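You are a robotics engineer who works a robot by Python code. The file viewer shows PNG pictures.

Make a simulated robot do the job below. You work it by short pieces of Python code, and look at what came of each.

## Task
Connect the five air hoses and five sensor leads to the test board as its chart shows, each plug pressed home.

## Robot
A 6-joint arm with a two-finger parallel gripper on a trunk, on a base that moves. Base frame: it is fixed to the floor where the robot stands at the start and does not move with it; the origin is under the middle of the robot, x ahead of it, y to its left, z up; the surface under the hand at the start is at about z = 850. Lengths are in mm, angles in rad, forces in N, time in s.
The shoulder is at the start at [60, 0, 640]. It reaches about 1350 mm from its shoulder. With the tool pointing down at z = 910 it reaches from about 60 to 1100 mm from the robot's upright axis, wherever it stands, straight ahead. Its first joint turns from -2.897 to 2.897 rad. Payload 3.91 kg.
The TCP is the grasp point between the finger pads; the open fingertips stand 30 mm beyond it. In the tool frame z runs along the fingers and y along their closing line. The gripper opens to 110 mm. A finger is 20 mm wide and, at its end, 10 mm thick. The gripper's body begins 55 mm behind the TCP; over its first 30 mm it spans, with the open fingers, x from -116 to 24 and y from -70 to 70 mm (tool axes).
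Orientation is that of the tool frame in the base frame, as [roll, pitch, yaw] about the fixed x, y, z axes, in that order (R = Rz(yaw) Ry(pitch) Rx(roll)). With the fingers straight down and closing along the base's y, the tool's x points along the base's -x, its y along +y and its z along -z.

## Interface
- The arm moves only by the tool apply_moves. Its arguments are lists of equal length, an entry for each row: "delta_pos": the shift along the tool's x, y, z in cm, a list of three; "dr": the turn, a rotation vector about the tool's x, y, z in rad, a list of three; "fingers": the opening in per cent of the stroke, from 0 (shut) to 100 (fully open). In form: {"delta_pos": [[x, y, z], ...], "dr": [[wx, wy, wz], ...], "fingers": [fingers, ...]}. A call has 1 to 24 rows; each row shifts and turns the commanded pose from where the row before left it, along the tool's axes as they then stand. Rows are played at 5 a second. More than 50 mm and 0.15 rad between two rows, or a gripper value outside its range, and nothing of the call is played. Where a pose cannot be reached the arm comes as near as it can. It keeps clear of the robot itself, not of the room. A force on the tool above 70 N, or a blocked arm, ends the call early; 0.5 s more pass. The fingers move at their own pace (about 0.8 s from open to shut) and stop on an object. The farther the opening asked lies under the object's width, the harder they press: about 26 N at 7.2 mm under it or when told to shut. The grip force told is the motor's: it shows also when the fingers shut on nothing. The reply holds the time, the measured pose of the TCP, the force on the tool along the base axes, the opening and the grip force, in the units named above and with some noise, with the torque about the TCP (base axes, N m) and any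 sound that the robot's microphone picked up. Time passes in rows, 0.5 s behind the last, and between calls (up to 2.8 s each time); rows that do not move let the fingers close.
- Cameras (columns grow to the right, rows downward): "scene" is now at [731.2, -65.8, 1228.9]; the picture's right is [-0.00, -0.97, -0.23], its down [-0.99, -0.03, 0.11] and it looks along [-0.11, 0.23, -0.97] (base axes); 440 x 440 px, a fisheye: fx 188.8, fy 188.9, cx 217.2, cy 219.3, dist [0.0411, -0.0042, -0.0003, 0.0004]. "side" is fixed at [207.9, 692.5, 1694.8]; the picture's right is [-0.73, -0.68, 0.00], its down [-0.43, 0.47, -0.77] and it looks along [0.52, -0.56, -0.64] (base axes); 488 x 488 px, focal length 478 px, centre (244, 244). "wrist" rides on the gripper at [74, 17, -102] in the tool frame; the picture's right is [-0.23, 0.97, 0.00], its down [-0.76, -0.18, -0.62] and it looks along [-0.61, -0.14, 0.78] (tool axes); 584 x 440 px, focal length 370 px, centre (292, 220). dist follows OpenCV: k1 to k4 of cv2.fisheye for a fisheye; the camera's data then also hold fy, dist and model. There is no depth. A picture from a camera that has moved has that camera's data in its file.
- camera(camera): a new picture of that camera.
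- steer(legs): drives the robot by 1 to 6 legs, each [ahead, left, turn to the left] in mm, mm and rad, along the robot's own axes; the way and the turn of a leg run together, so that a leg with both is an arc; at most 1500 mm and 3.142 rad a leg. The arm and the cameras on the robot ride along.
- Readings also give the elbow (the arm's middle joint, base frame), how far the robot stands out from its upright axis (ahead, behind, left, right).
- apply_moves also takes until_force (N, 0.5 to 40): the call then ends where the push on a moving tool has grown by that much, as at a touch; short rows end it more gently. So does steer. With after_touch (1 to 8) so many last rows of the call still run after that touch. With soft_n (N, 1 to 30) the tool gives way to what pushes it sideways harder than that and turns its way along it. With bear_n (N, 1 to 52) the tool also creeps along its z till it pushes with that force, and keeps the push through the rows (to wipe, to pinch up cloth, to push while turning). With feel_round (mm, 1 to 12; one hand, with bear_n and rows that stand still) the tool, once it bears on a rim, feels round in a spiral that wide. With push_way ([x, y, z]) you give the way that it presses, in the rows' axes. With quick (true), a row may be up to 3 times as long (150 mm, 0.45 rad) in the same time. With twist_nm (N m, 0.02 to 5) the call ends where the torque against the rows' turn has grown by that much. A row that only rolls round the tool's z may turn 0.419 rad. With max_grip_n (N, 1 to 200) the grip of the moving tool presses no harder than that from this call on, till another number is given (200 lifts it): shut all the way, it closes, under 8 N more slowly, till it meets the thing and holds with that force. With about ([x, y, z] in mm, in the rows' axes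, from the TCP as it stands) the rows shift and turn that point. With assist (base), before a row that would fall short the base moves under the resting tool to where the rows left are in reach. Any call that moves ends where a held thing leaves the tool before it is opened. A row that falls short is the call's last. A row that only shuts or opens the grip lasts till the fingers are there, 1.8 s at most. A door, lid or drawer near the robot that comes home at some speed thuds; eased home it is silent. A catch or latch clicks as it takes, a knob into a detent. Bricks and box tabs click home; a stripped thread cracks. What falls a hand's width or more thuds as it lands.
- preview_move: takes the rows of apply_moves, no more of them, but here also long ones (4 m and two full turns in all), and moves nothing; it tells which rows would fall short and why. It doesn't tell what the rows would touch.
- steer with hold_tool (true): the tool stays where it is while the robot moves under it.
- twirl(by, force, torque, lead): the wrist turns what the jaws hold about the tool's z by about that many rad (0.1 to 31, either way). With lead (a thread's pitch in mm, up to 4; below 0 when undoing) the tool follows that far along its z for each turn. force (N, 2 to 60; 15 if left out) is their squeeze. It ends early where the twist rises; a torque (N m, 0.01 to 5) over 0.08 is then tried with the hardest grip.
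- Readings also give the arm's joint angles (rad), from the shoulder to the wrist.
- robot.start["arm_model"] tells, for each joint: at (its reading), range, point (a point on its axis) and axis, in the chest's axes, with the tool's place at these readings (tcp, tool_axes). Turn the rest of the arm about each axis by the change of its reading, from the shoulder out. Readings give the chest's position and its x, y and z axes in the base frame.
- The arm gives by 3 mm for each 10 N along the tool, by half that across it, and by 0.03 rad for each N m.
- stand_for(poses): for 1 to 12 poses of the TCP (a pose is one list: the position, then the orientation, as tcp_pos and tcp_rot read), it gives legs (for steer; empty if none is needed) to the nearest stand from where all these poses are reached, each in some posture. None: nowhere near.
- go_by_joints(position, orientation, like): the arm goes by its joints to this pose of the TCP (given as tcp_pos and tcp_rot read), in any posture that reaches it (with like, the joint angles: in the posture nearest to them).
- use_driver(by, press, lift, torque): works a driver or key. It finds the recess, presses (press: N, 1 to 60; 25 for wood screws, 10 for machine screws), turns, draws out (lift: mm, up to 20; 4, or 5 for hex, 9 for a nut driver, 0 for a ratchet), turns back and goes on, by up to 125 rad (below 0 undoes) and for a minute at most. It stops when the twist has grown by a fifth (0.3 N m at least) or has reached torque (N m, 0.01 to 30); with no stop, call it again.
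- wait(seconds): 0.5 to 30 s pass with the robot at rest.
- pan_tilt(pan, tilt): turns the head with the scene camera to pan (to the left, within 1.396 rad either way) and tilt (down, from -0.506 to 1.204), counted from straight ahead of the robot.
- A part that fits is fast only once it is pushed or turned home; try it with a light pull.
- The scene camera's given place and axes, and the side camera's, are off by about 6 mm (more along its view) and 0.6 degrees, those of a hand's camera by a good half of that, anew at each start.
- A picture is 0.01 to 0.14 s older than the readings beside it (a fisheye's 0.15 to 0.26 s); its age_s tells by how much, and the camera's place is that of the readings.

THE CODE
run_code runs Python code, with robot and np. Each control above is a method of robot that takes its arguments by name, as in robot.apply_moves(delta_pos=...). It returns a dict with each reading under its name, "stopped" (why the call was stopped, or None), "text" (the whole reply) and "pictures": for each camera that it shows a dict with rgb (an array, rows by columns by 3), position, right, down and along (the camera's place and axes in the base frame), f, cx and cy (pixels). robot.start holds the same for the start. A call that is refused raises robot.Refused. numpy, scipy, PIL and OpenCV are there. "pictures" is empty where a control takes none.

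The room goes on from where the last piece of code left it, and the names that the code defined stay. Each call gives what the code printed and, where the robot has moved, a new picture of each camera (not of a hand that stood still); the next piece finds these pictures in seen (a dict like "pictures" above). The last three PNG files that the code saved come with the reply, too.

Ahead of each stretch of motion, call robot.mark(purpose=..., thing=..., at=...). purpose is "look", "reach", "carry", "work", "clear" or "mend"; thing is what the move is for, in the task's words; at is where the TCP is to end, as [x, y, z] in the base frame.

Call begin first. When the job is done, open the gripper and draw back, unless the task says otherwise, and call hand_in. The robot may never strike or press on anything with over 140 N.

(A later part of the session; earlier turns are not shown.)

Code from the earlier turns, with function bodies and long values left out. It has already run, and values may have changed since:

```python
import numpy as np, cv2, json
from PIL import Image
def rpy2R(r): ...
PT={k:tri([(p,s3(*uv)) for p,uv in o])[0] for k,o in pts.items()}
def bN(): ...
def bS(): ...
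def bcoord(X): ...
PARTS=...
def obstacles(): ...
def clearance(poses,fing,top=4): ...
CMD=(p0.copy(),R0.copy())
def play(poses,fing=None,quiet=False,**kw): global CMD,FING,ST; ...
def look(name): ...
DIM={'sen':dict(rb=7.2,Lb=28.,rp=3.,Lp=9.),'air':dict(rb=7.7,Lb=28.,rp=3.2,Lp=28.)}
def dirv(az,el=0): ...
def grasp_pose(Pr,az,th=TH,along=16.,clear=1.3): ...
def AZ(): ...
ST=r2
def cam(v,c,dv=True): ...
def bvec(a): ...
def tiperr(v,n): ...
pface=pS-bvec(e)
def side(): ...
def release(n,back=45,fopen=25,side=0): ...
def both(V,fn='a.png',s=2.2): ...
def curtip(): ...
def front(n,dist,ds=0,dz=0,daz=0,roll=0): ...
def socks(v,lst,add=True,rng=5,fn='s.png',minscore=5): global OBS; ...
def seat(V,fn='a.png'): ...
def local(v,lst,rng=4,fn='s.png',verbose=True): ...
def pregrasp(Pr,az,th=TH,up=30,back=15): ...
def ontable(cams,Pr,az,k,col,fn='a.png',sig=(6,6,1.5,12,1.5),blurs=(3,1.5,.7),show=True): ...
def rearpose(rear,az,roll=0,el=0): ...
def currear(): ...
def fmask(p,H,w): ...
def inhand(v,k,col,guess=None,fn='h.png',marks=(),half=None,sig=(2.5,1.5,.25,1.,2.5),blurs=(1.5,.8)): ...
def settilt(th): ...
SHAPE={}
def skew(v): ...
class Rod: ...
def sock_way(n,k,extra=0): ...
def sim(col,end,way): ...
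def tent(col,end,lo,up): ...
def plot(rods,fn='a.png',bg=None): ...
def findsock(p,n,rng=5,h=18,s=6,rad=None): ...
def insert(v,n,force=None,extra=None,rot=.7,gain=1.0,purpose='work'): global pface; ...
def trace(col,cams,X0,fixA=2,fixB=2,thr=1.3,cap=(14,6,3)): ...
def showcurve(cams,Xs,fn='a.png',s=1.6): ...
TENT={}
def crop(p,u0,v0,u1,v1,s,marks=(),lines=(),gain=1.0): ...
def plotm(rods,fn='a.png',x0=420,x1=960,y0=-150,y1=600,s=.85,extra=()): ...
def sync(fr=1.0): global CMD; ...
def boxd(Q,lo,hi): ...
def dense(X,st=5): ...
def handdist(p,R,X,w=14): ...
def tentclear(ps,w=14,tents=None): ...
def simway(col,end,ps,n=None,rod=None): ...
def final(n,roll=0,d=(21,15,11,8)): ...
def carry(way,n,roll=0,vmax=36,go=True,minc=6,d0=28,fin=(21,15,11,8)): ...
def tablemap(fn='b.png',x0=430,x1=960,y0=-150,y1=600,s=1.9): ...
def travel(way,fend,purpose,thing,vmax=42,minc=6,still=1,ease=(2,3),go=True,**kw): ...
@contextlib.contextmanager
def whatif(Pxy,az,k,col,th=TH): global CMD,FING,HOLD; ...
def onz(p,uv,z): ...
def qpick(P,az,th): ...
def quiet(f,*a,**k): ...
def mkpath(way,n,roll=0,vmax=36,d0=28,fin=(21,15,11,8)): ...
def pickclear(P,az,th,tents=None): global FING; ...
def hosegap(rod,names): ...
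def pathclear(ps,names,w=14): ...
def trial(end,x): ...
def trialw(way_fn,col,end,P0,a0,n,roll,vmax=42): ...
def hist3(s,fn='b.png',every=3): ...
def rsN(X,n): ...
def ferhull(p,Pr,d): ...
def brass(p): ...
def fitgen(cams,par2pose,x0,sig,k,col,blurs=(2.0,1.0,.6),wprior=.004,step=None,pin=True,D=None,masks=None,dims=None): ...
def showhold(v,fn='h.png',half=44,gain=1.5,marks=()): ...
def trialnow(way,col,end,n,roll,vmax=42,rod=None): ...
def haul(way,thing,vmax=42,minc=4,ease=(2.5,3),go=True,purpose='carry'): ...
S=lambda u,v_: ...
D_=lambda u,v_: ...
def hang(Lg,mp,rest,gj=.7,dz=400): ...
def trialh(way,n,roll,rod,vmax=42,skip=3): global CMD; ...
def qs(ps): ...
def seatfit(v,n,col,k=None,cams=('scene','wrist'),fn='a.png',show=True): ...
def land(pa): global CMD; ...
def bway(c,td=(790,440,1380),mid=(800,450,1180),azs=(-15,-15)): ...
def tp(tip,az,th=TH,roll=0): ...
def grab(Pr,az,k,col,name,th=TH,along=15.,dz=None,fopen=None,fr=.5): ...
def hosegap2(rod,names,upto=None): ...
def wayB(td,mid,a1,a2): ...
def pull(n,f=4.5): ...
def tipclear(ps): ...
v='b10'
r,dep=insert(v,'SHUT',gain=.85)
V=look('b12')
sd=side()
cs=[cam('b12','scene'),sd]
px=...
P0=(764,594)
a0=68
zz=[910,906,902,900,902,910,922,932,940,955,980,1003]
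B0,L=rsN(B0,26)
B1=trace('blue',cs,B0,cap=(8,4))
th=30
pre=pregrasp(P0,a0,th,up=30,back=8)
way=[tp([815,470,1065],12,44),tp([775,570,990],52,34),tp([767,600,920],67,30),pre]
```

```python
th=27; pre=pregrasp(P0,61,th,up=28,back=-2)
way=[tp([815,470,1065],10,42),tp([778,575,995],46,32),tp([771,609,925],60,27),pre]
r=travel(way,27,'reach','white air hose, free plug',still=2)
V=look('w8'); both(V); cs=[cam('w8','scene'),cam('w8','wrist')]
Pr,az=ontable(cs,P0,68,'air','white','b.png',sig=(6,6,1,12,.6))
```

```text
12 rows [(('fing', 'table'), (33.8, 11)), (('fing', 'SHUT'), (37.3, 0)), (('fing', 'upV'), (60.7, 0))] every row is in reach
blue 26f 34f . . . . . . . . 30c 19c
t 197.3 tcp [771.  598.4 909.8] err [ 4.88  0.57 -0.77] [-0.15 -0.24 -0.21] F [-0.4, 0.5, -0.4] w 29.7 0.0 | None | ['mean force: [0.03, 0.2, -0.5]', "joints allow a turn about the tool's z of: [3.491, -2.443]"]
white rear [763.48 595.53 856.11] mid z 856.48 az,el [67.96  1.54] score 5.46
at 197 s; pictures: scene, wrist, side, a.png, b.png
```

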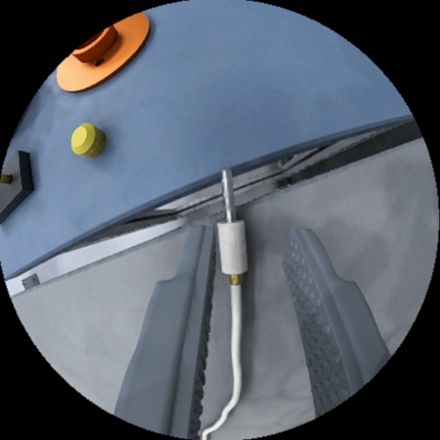

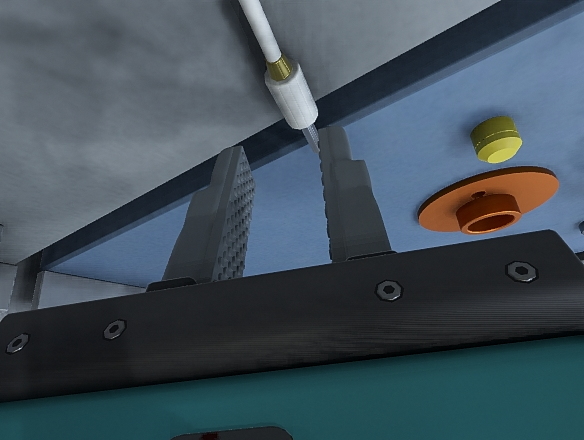

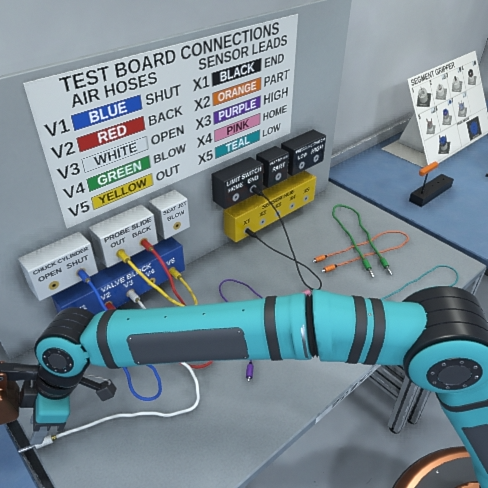

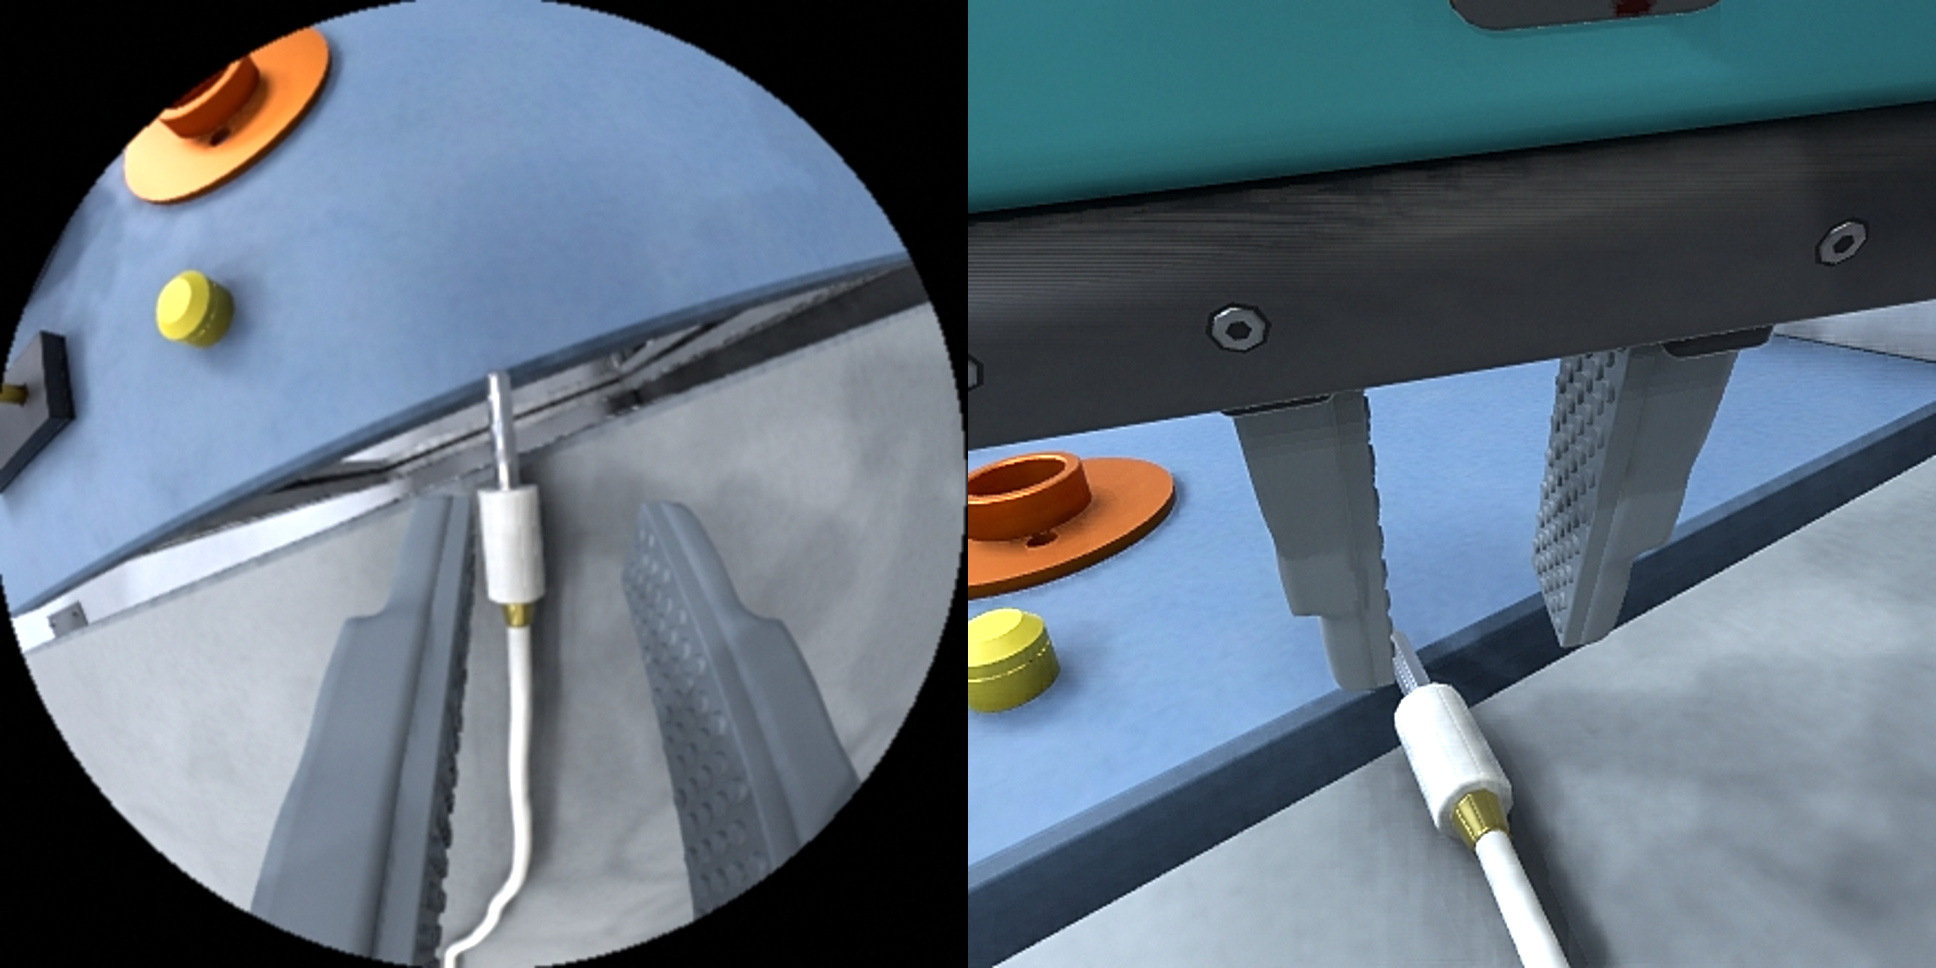

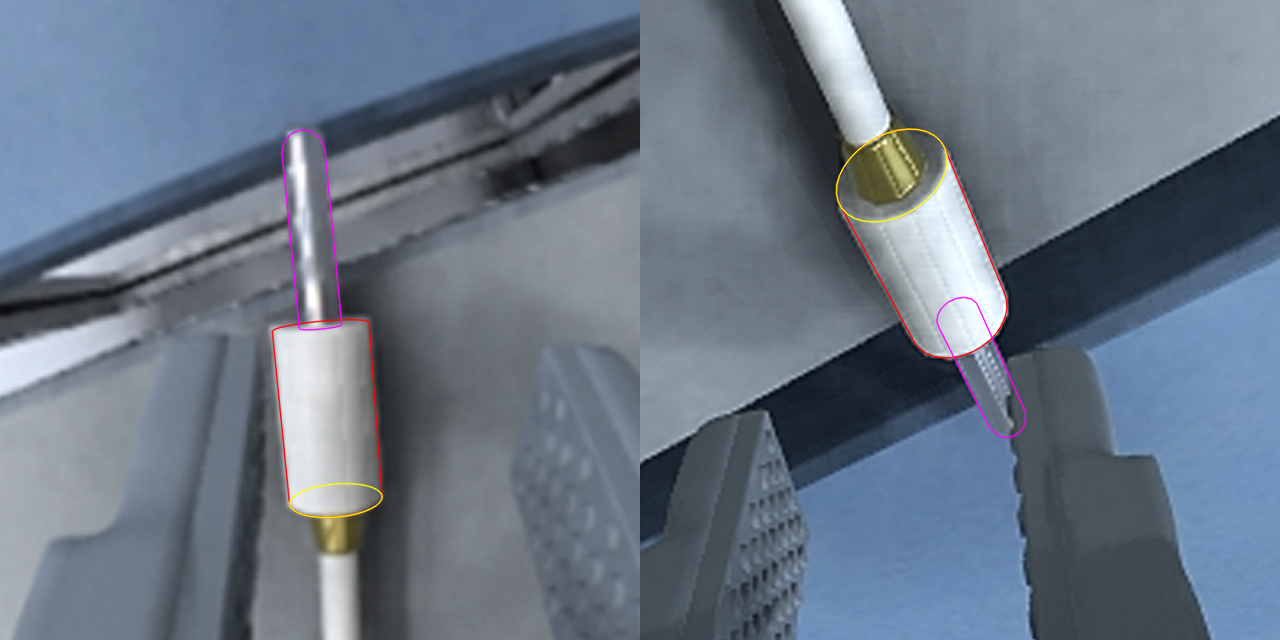

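```python
ag=64; Pg=Pr+13.5*dirv(az)-13.5*dirv(ag)
r=grab(Pg,ag,'air','white','w9',th=27,along=13.5,dz=0)
showhold('w9')
```

```text
[(('fing', 'table'), (15.5, 2)), (('body', 'table'), (70.7, 3)), (('wcam', 'table'), (73.8, 3)), (('head', 'table'), (102.2, 3)), (('body', 'V1'), (124.5, 3))]
blue 13c 3c 5c 8c
t 199.4 tcp [762.9 597.  881.6] err [ 0.33  1.19 -0.97] [-0.04 -0.18 -0.23] F [-0.4, 0.7, 1.0] w 13.7 25.6 | None | ['mean force: [0.23, 0.17, 0.97]', "joints allow a turn about the tool's z of: [3.491, -2.443]"]
change fwd,up,side,yaw,pitch [-1.68  1.79 -0.01  0.76  1.41] score 3.28
hold rear [12.54 -0.12 21.19] tilt 25.6 yaw 0.8
(array([762.4 , 595.53, 857.02]), array([64.5,  1.4]))
at 199 s; pictures: scene, wrist, side, h.png
```

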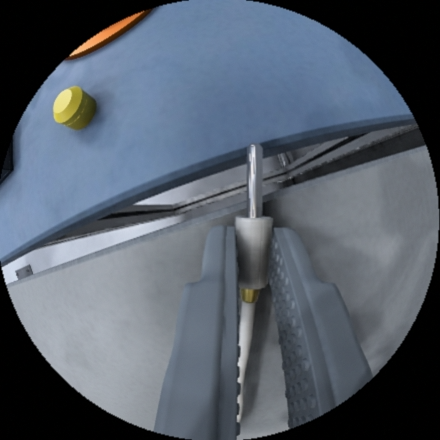

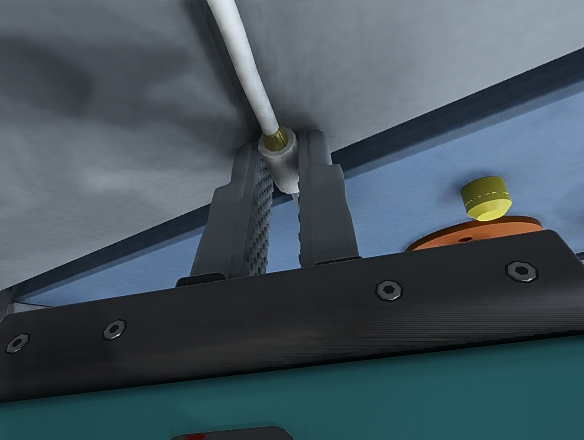

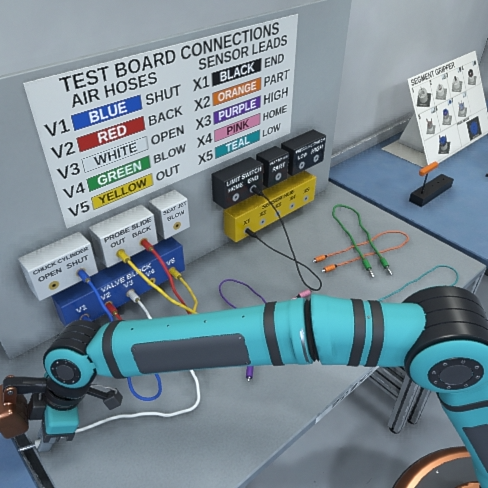

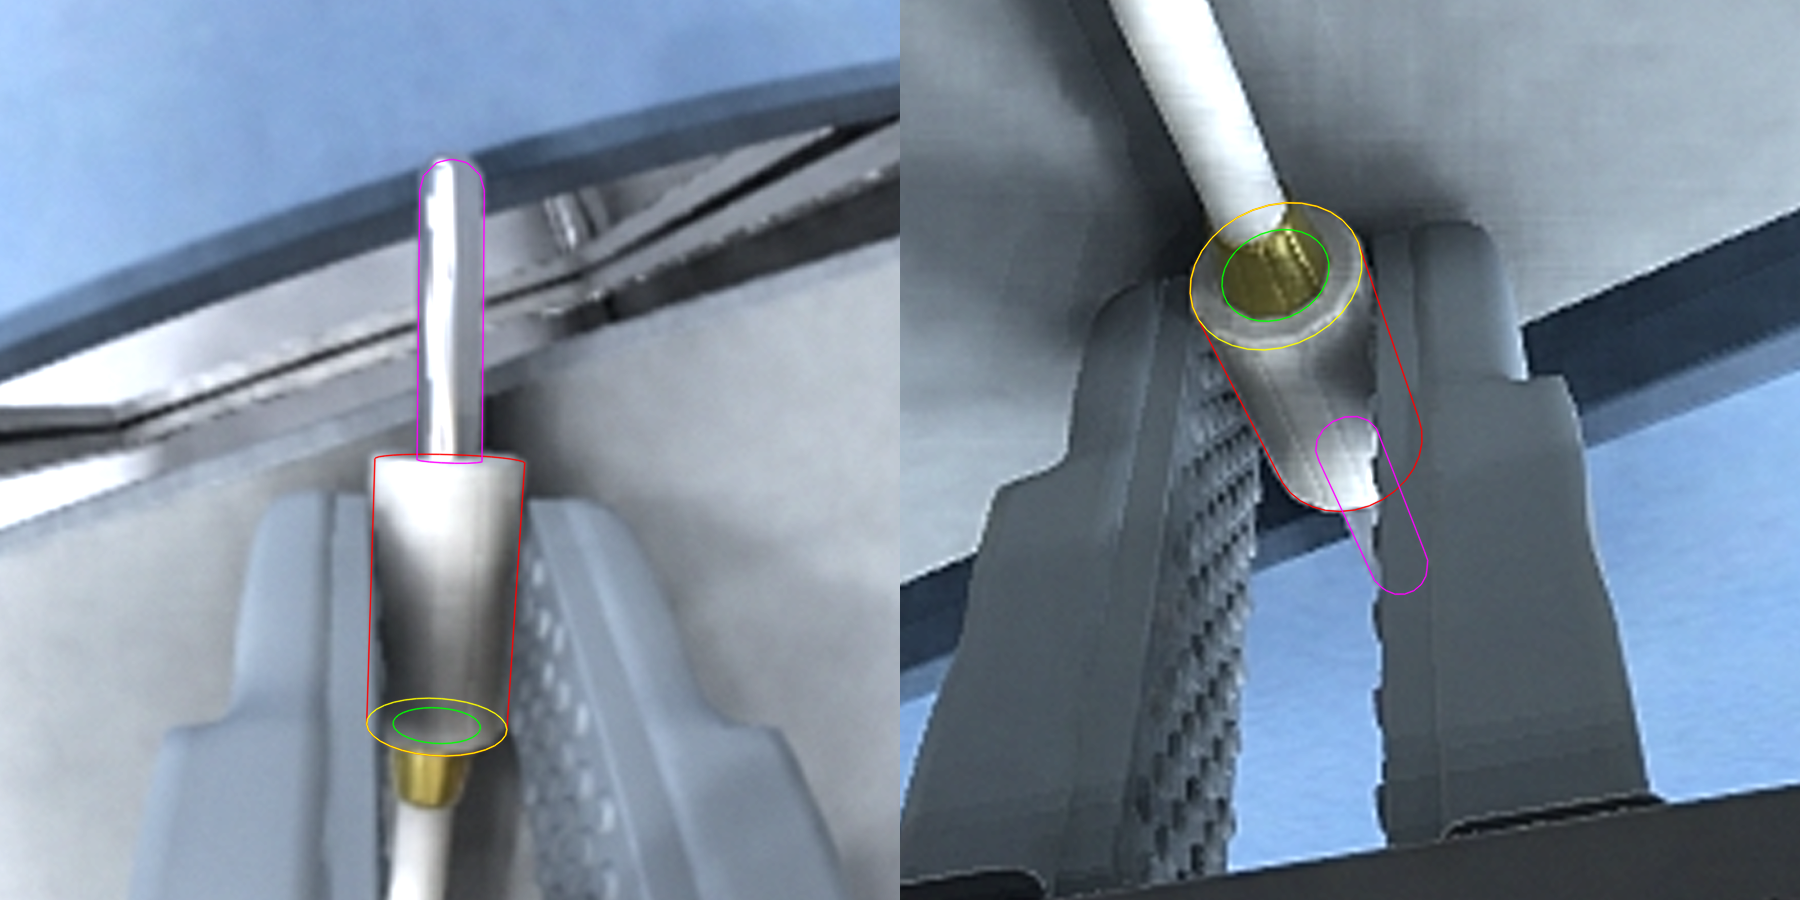

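```python
c=currear(); print(clearance([front('OPEN',-29.5)],12,4))
way=[rearpose(c+[0,4,22],54),rearpose([775,575,945],24),rearpose([795,515,1010],2),front('OPEN',55,ds=14,dz=0)]
r=carry(way,'OPEN',minc=4)
v='w10'; V=look(v)
local(v,[('scene','OPEN'),('wrist','OPEN'),('wrist','V4'),('scene','V4')])
print(inhand(v,'air','white',marks=[PT['OPEN']],half=48,sig=(.8,.6,.25,.7,.5))); print(tiperr(v,'OPEN'))
```

```text
[(('fing', 'upV'), (3.2, 0)), (('head', 'board'), (12.7, 0)), (('fing', 'SHUT'), (27.2, 0)), (('head', 'upV'), (30.2, 0))]
16 rows [(('fing', 'table'), (21.4, 0)), (('fing', 'SHUT'), (31.4, 15)), (('head', 'upV'), (31.6, 15))] every row is in reach
blue 11c 26c . . . . . . . . 33f 28f 29f 29f 30f 30f
t 203.0 tcp [ 863.4  450.7 1053.5] err [ 0.03 -3.67 -0.55] [ 0.39 -0.07  0.32] F [-0.1, 0.1, -0.2] w 13.8 26.4 | None | ["joints allow a turn about the tool's z of: [2.269, -3.665]"]
local w10 [('s', 'OPEN'), ('w', 'V4')] dv [-0.11  0.23  0.61] [-0.03 -0.03  0.05] dh [-0.16  0.   -0.06] res px [0.0, 0.1, 0.1, 0.1]
change fwd,up,side,yaw,pitch [-0.03 -0.13 -0.03  0.67 -0.15] score 3.24
hold rear [12.62 -0.12 21.27] tilt 25.7 yaw 0.7
(array([ 861.14,  451.22, 1029.47]), array([-6.1, -0.1]))
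[-7.71 -3.01 -0.15]
at 203 s; pictures: scene, wrist, side, s.png, h.png
```

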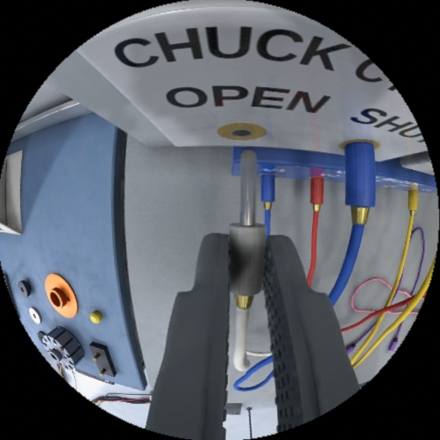

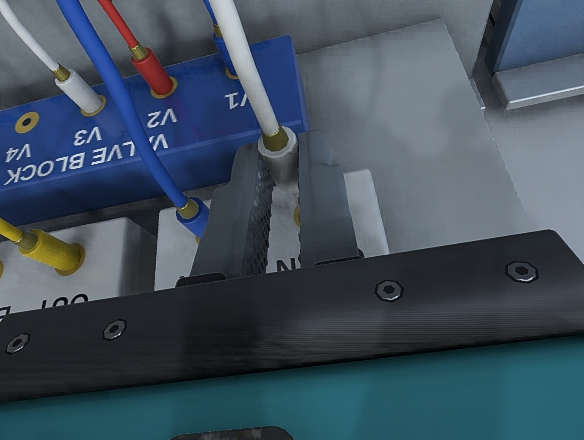

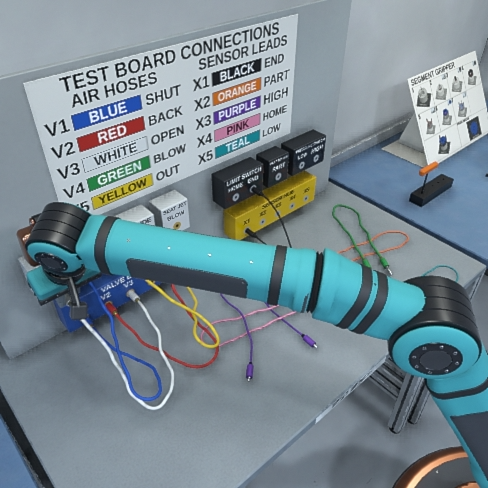

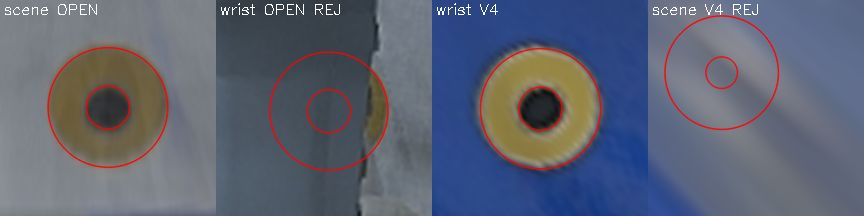

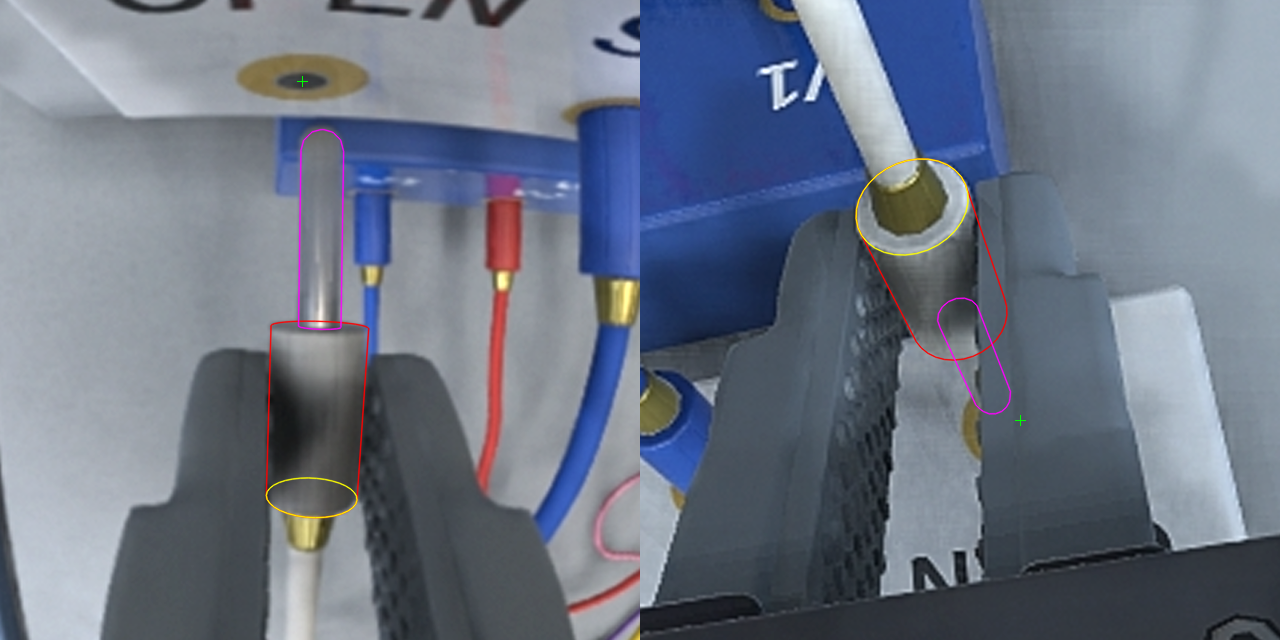

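```python
def closein(v,n,to=3.2,gain=1.):
    e=tiperr(v,n); sync(); pS,RS=CMD; lat=-gain*bvec([0,e[1],e[2]]); adv=max(-e[0]-to,0)
    robot.mark(purpose='carry',thing=f"{HOLD['col']} plug to {n}",at=(pS+lat+adv*bN()).tolist())
    return play([(pS+lat+a*adv*bN(),RS) for a in (.3,.65,1)],0)
closein(v,'OPEN')
v='w11'; V=look(v); local(v,[('scene','OPEN'),('wrist','V4')]); e=tiperr(v,'OPEN'); print(e); showhold(v,marks=[PT['OPEN']])
if np.hypot(e[1],e[2])<1.5:
    r,dep=insert(v,'OPEN',gain=.8)
    if 'snap' in r['text']: pull('OPEN')
    V=look('w12'); seat(V)
```

```text
t 204.0 tcp [ 868.9  455.4 1053.5] err [ 0.69  2.21 -0.15] [-0.  0. -0.] F [0.4, 0.4, -0.5] w 13.5 25.8 | None | ["joints allow a turn about the tool's z of: [2.269, -3.665]"]
local w11 [('w', 'V4')] dv [-0.36 -0.75  0.61] [-0.02  0.   -0.01] dh [0. 0. 0.] res px [-0.0, 0.0]
[-2.92  1.22 -0.18]
err [-2.92  0.98 -0.14] turn [-0.01 -0.09 -0.16] 12 rows
t 206.3 tcp [ 894.   450.9 1054.3] err [-12.95   0.56   0.75] [-0.13 -0.18 -0.12] F [6.3, 2.0, 2.2] w 13.5 25.5 | stopped in row 9: the force on the tool changed by as much as was asked; the commanded pose now lies on the row's line, as far along as the tool got | ["joints allow a turn about the tool's z of: [2.269, -3.665]", "stopped in row 9: the force on the tool changed by as much as was asked; the commanded pose now lies on the row's line, as far along as the tool got"]
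depth [22.57 -0.87  0.75] of 29.5
at 206 s; pictures: scene, wrist, side, s.png, h.png, a.png
```

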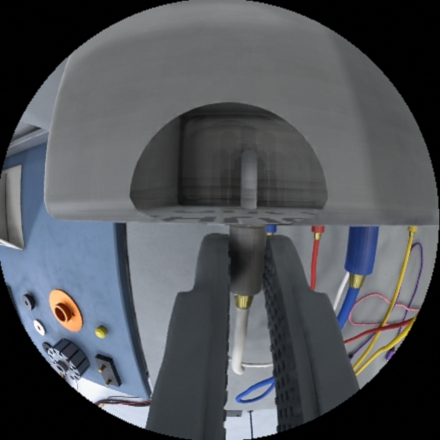

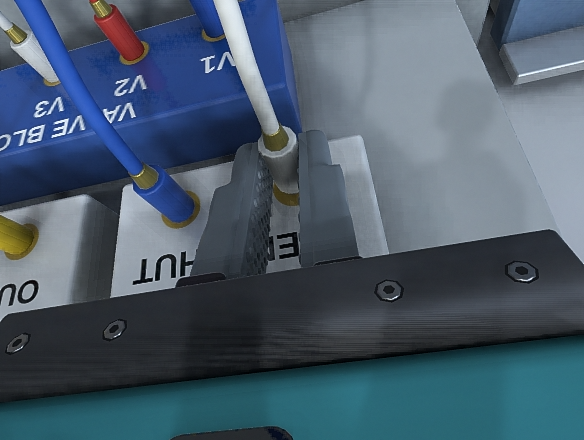

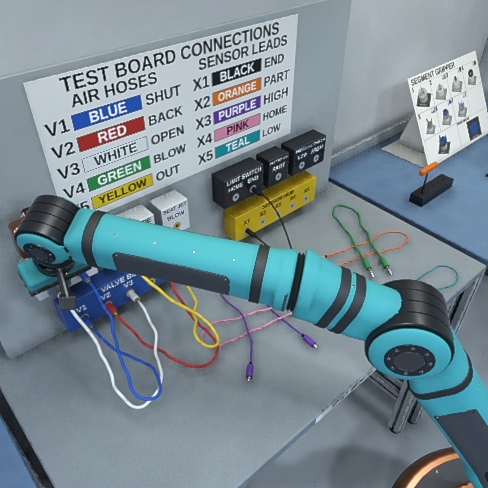

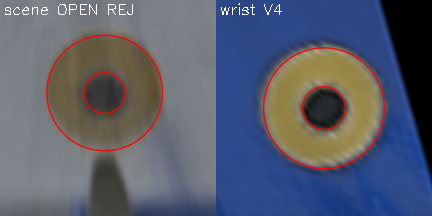

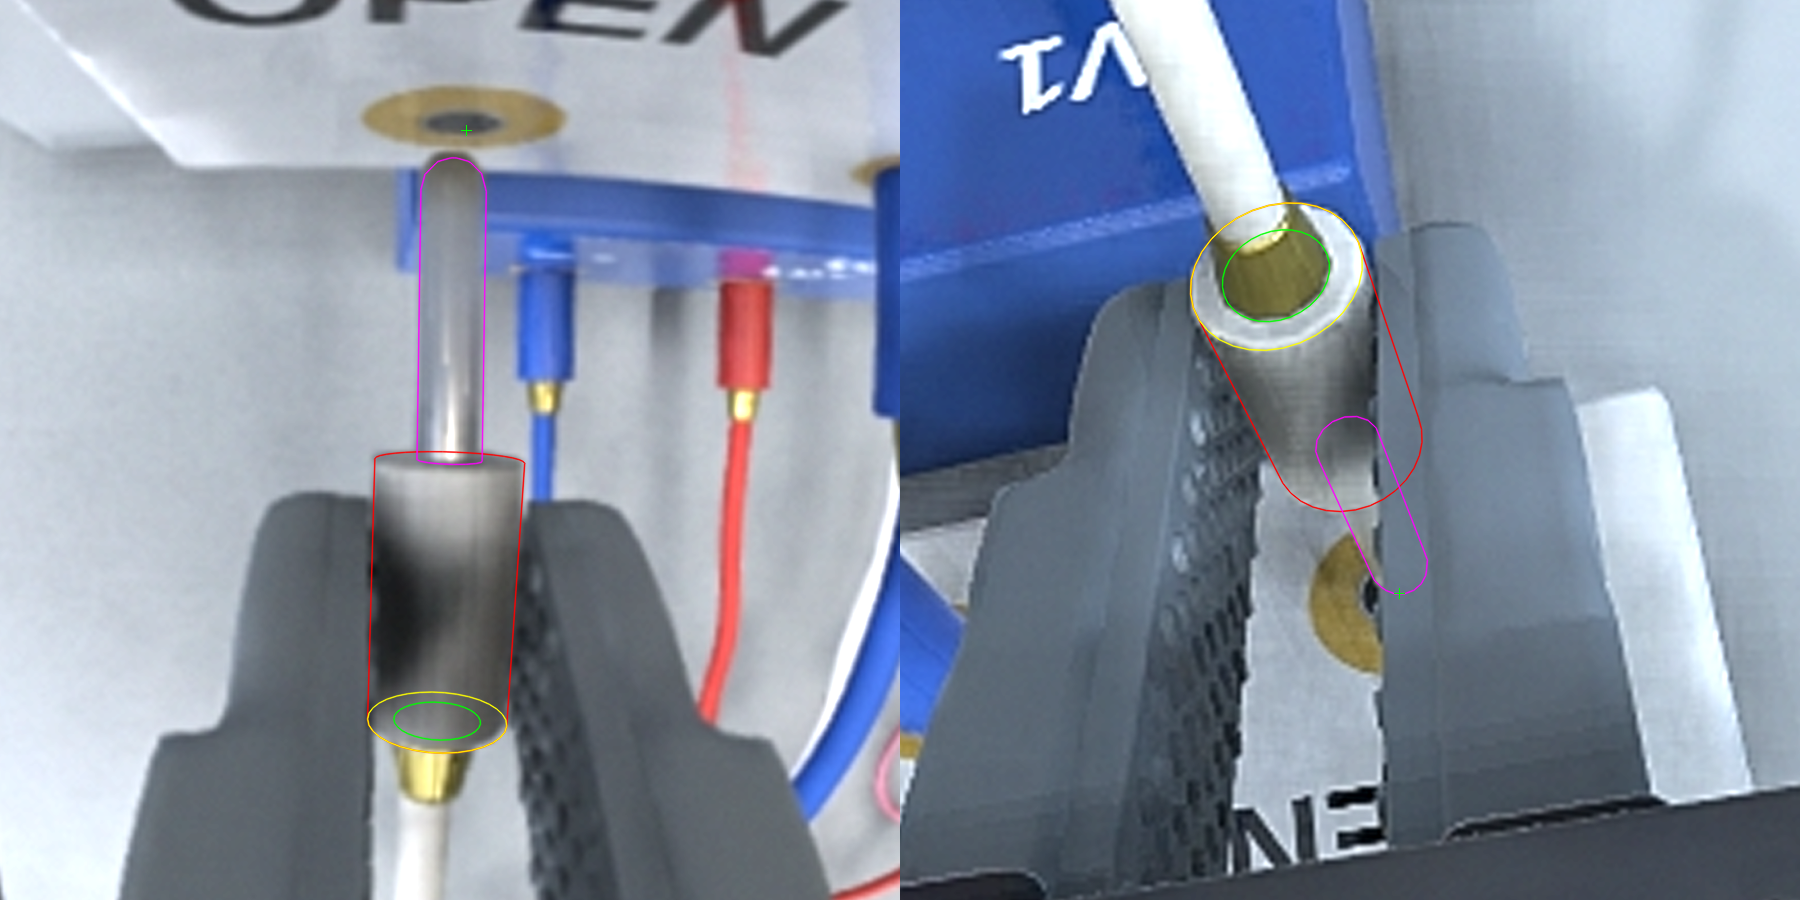

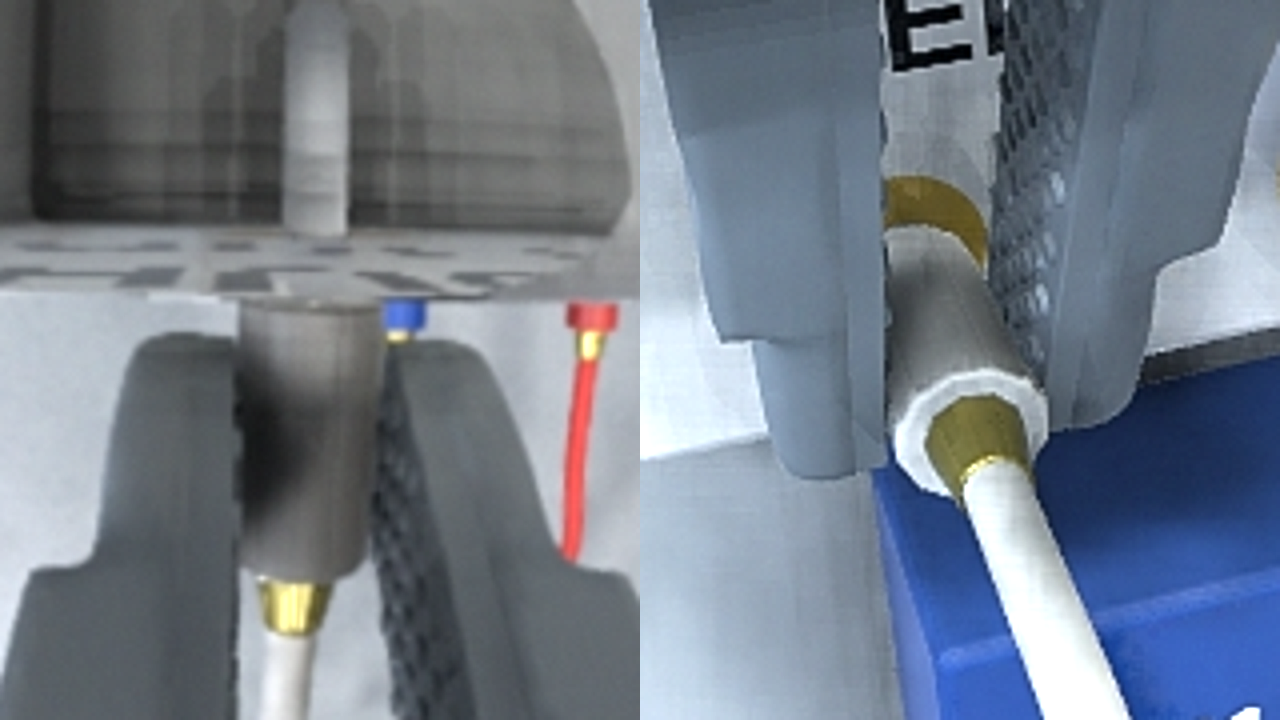

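```python
print(ST['moment'],ST['ft_force']); pm,Rm=np.array(ST['tcp_pos']),rpy2R(ST['tcp_rot'])
print(clearance([(pm,Rm)],12.5,6)); print(obstacles()['upV'],obstacles()['board'])
hb=bcoord(PARTS['head']@Rm.T+pm); print('head n,s,z range',hb.min(0),hb.max(0)); print('camera',bcoord(cam('w12','scene')['position']))
sd=side(); Image.fromarray(crop(sd,0,170,130,330,7,marks=list(PARTS['head']@Rm.T+pm)[::3])).save('a.png')
local('w12',[('wrist','V4')]); print(tiperr('w12','OPEN')); showhold('w12',marks=[PT['OPEN'],PT['SHUT']],half=50)
```

```text
[0.01, -0.25, 0.17] [6.3, 2.0, 2.2]
[(('fing', 'upV'), (9.7, 0)), (('head', 'board'), (20.1, 0)), (('fing', 'SHUT'), (26.9, 0)), (('head', 'upV'), (30.6, 0)), (('body', 'upV'), (44.7, 0)), (('fing', 'board'), (56.7, 0))]
((0, np.float64(125.99408198410472), np.float64(1005.544192637831)), (50, np.float64(486.0905269508158), np.float64(1085.544192637831))) ((47, -600, 800), (100, 600, 1500))
head n,s,z range [ -94.28  420.19 1116.15] [  26.93  484.74 1224.93]
camera [[   2.38  458.24 1104.64]]
local w12 [] dv [0. 0. 0.] [0. 0. 0.] dh [0. 0. 0.] res px []
[22.93  0.01  0.29]
at 206 s; pictures: a.png, s.png, h.png
```

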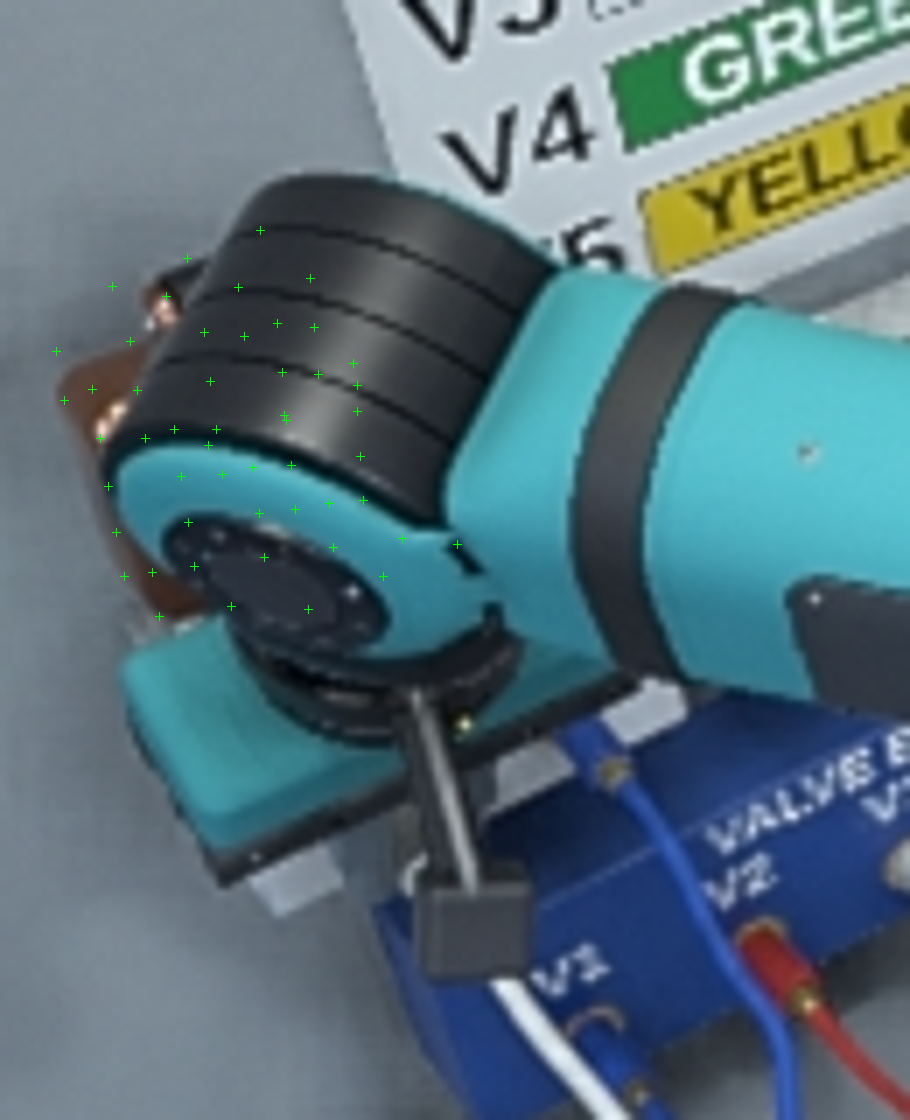

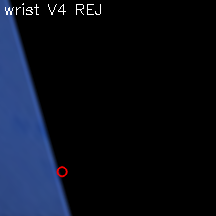

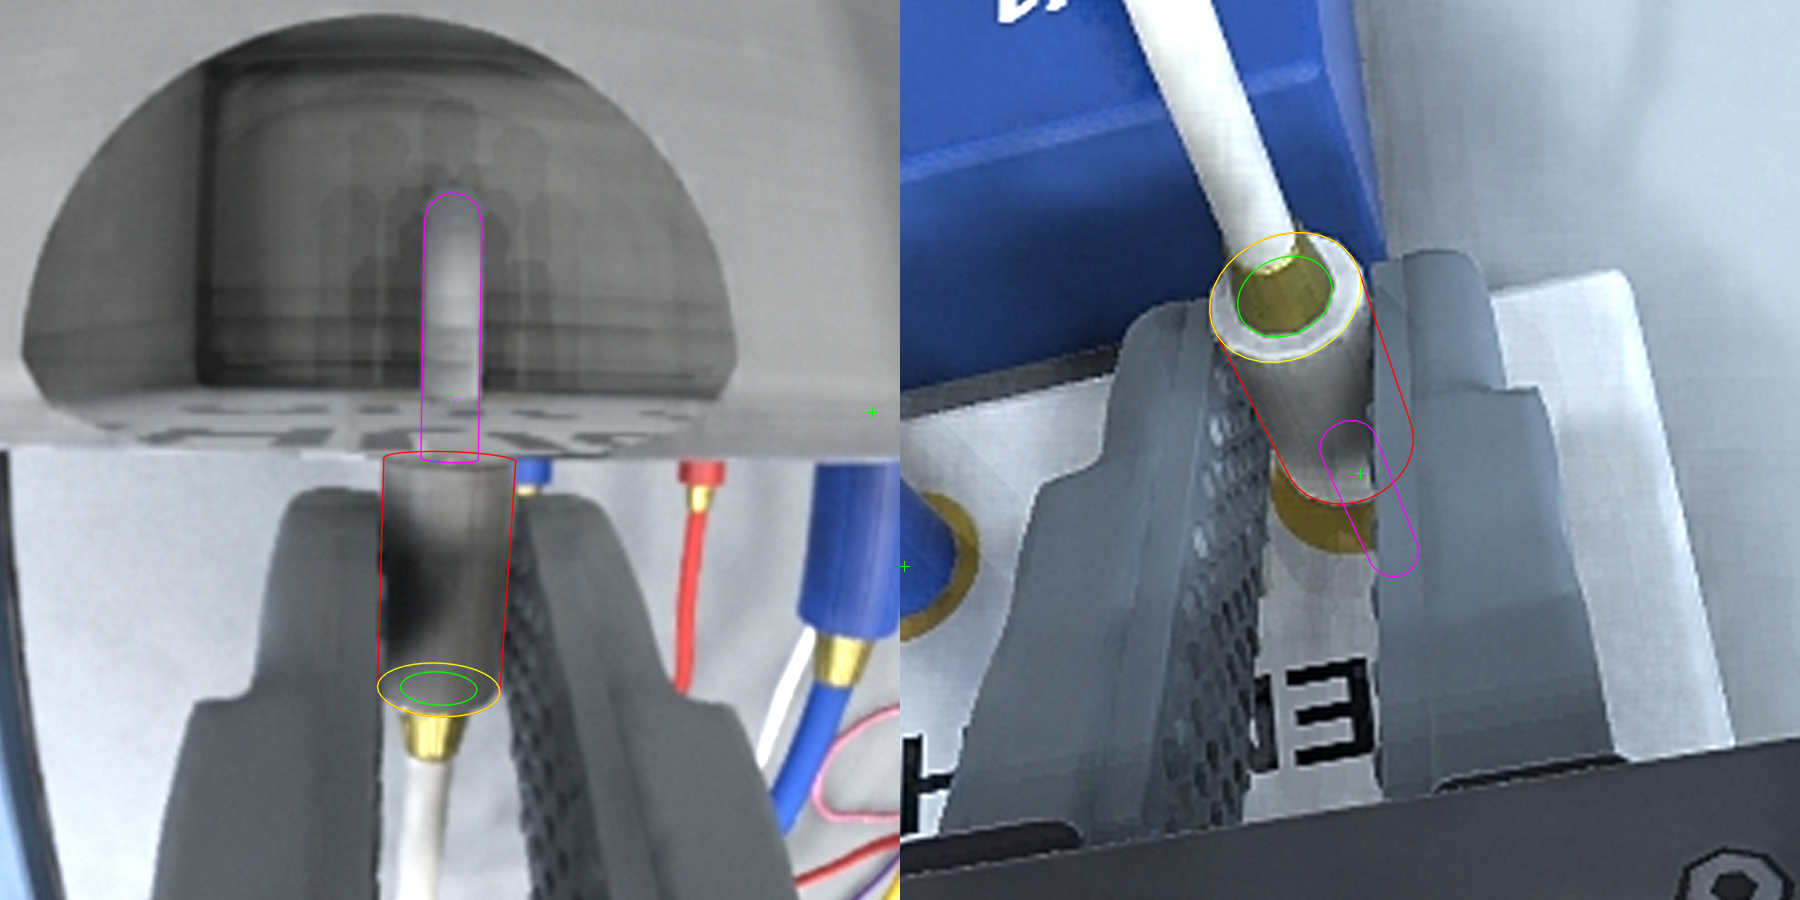

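```python
def presson(n,dist,force,step=1.8):
    sync(); pS,RS=CMD; F0=np.array(ST['ft_force'])@bN()
    robot.mark(purpose='work',thing=f"{HOLD['col']} plug into {n}",at=(pface+DIM[HOLD['k']]['Lp']*bN()).tolist())
    r=play([(pS+a*bN(),RS) for a in np.arange(step,dist+.1,step)],0,until_force=min(40,force+max(F0,0))); print('depth',(bcoord(r['tcp_pos'])-bcoord(pface))[0],r['moment']); return r
r=presson('OPEN',16.5,24)
if 'snap' in r['text']: pull('OPEN')
V=look('w13'); seat(V)
```

```text
t 208.3 tcp [ 901.7  450.3 1055.1] err [-8.4   1.19  0.8 ] [-0.14  1.46 -0.21] F [-25.6, -1.3, -4.7] w 13.5 26.2 | None | ["joints allow a turn about the tool's z of: [2.269, -3.665]", 'heard: snap']
depth [30.29 -0.62  1.55] [-0.06, 0.48, 0.04]
t 210.1 tcp [ 900.5  450.6 1055.6] err [13.59 -1.34  0.5 ] [ 0.05 -1.33 -0.01] F [1.1, -1.7, 0.0] w 13.5 25.4 | stopped in row 6: the force on the tool changed by as much as was asked; the commanded pose now lies on the row's line, as far along as the tool got | ["joints allow a turn about the tool's z of: [2.269, -3.665]", "stopped in row 6: the force on the tool changed by as much as was asked; the commanded pose now lies on the row's line, as far along as the tool got"]
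pull: moved [-1.23  0.17  0.5 ] force along n -25.3 -> 1.3
at 210 s; pictures: scene, wrist, side, a.png
```

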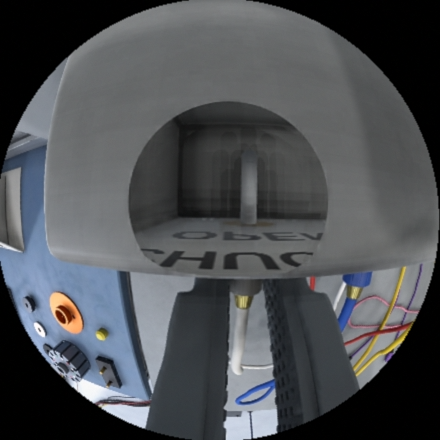

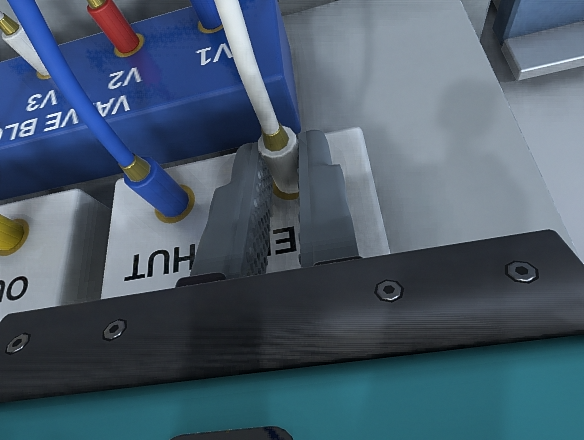

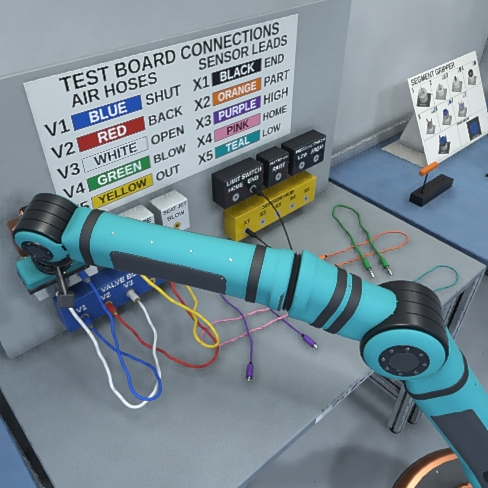

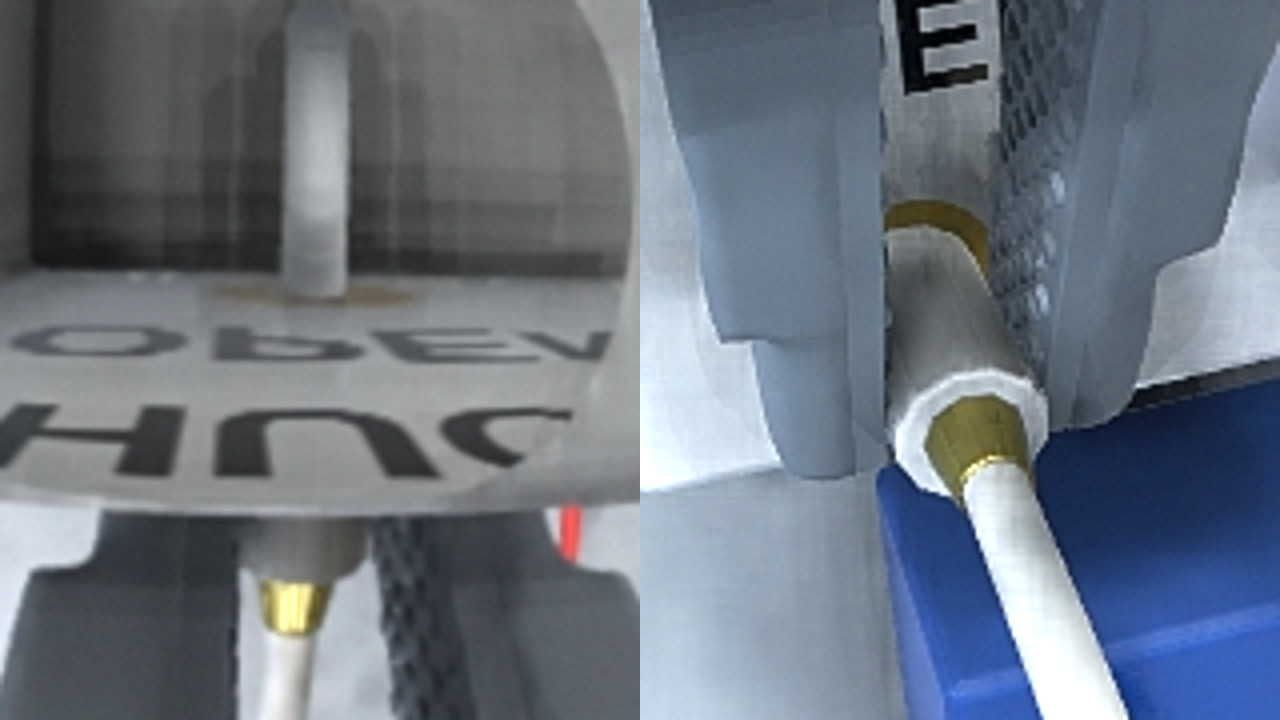

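```python
CH0=(np.array(ST['chest position']),np.array(ST['chest axes']).T)
tablemap('b.png',380,950,-480,330,2.0)
print(SHAPE['green'].round(0))
for sh in (0,150,200,250):
    CH=(CH0[0]-sh*bS(),CH0[1]); print('shift',sh)
    for nm,P,a in [('G0',(605,-214),151),('G1',(578,-252),151),('G1',(578,-252),144),('pink',(618,17),-116),('pink',(655,2),-107),('purR',(573,96),178),('purL',(608,232),125),('teal',(512,-101),73)]:
        print('   ',nm,a,[round(qpick(P,a,t)[1],2) for t in (47,50)],end='')
    print()
CH=CH0
with whatif((578,-252),151,'air','green'):
    for roll in (36,42,48):
        ps=[front('V4',a,roll=roll) for a in (40,28,8,-10,-29.5)]; print(roll,clearance(ps,12.5,5)); tentclear(ps)
```

```text
[[ 605. -214.  854.]
 [ 656. -245.  854.]
 [ 705. -282.  854.]
 [ 754. -307.  854.]
 [ 787. -332.  854.]
 [ 799. -365.  854.]
 [ 783. -384.  854.]
 [ 746. -382.  854.]
 [ 717. -360.  854.]
 [ 697. -336.  854.]
 [ 660. -315.  854.]
 [ 619. -278.  854.]
 [ 578. -252.  854.]]
shift 0
    G0 151 [np.float64(-0.04), np.float64(-0.04)]    G1 151 [np.float64(-0.1), np.float64(-0.1)]    G1 144 [np.float64(-0.01), np.float64(-0.01)]    pink -116 [np.float64(0.32), np.float64(0.29)]    pink -107 [np.float64(0.41), np.float64(0.38)]    purR 178 [np.float64(0.02), np.float64(0.02)]    purL 125 [np.float64(0.45), np.float64(0.42)]    teal 73 [np.float64(0.38), np.float64(0.37)]
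shift 150
    G0 151 [np.float64(0.07), np.float64(0.03)]    G1 151 [np.float64(0.07), np.float64(0.03)]    G1 144 [np.float64(0.09), np.float64(0.05)]    pink -116 [np.float64(0.2), np.float64(0.16)]    pink -107 [np.float64(0.27), np.float64(0.24)]    purR 178 [np.float64(0.08), np.float64(0.04)]    purL 125 [np.float64(0.56), np.float64(0.54)]    teal 73 [np.float64(0.31), np.float64(0.3)]
shift 200
    G0 151 [np.float64(0.09), np.float64(0.05)]    G1 151 [np.float64(0.09), np.float64(0.05)]    G1 144 [np.float64(0.12), np.float64(0.08)]    pink -116 [np.float64(0.16), np.float64(0.12)]    pink -107 [np.float64(0.23), np.float64(0.19)]    purR 178 [np.float64(0.08), np.float64(0.04)]    purL 125 [np.float64(0.59), np.float64(0.57)]    teal 73 [np.float64(0.31), np.float64(0.3)]
shift 250
    G0 151 [np.float64(0.11), np.float64(0.07)]    G1 151 [np.float64(0.11), np.float64(0.07)]    G1 144 [np.float64(0.14), np.float64(0.1)]    pink -116 [np.float64(0.12), np.float64(0.08)]    pink -107 [np.float64(0.18), np.float64(0.15)]    purR 178 [np.float64(0.08), np.float64(0.04)]    purL 125 [np.float64(0.62), np.float64(0.6)]    teal 73 [np.float64(0.31), np.float64(0.3)]
36 [(('fing', 'valve'), (6.0, 4)), (('fing', 'V5'), (12.7, 4)), (('head', 'upV'), (14.1, 4)), (('head', 'valve'), (16.1, 4)), (('body', 'BACK'), (24.2, 4))]
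red 2f 7f 0b -12b -19b
yellow -7c -7c -10c -17c -11c
42 [(('fing', 'valve'), (6.0, 4)), (('fing', 'V5'), (8.5, 4)), (('head', 'valve'), (12.2, 4)), (('head', 'upV'), (14.7, 4)), (('body', 'BACK'), (23.9, 4))]
red 5f 11f 3b -9b -13b
yellow -8c -8c -11c -16c -8c
48 [(('fing', 'V5'), (5.4, 4)), (('fing', 'valve'), (6.0, 4)), (('head', 'valve'), (12.0, 4)), (('head', 'upV'), (14.8, 4)), (('body', 'BACK'), (24.4, 4))]
red 9f 15f 6b -5b -7b
yellow -8f -9c -12c -13c -7c
at 210 s; pictures: b.png
```

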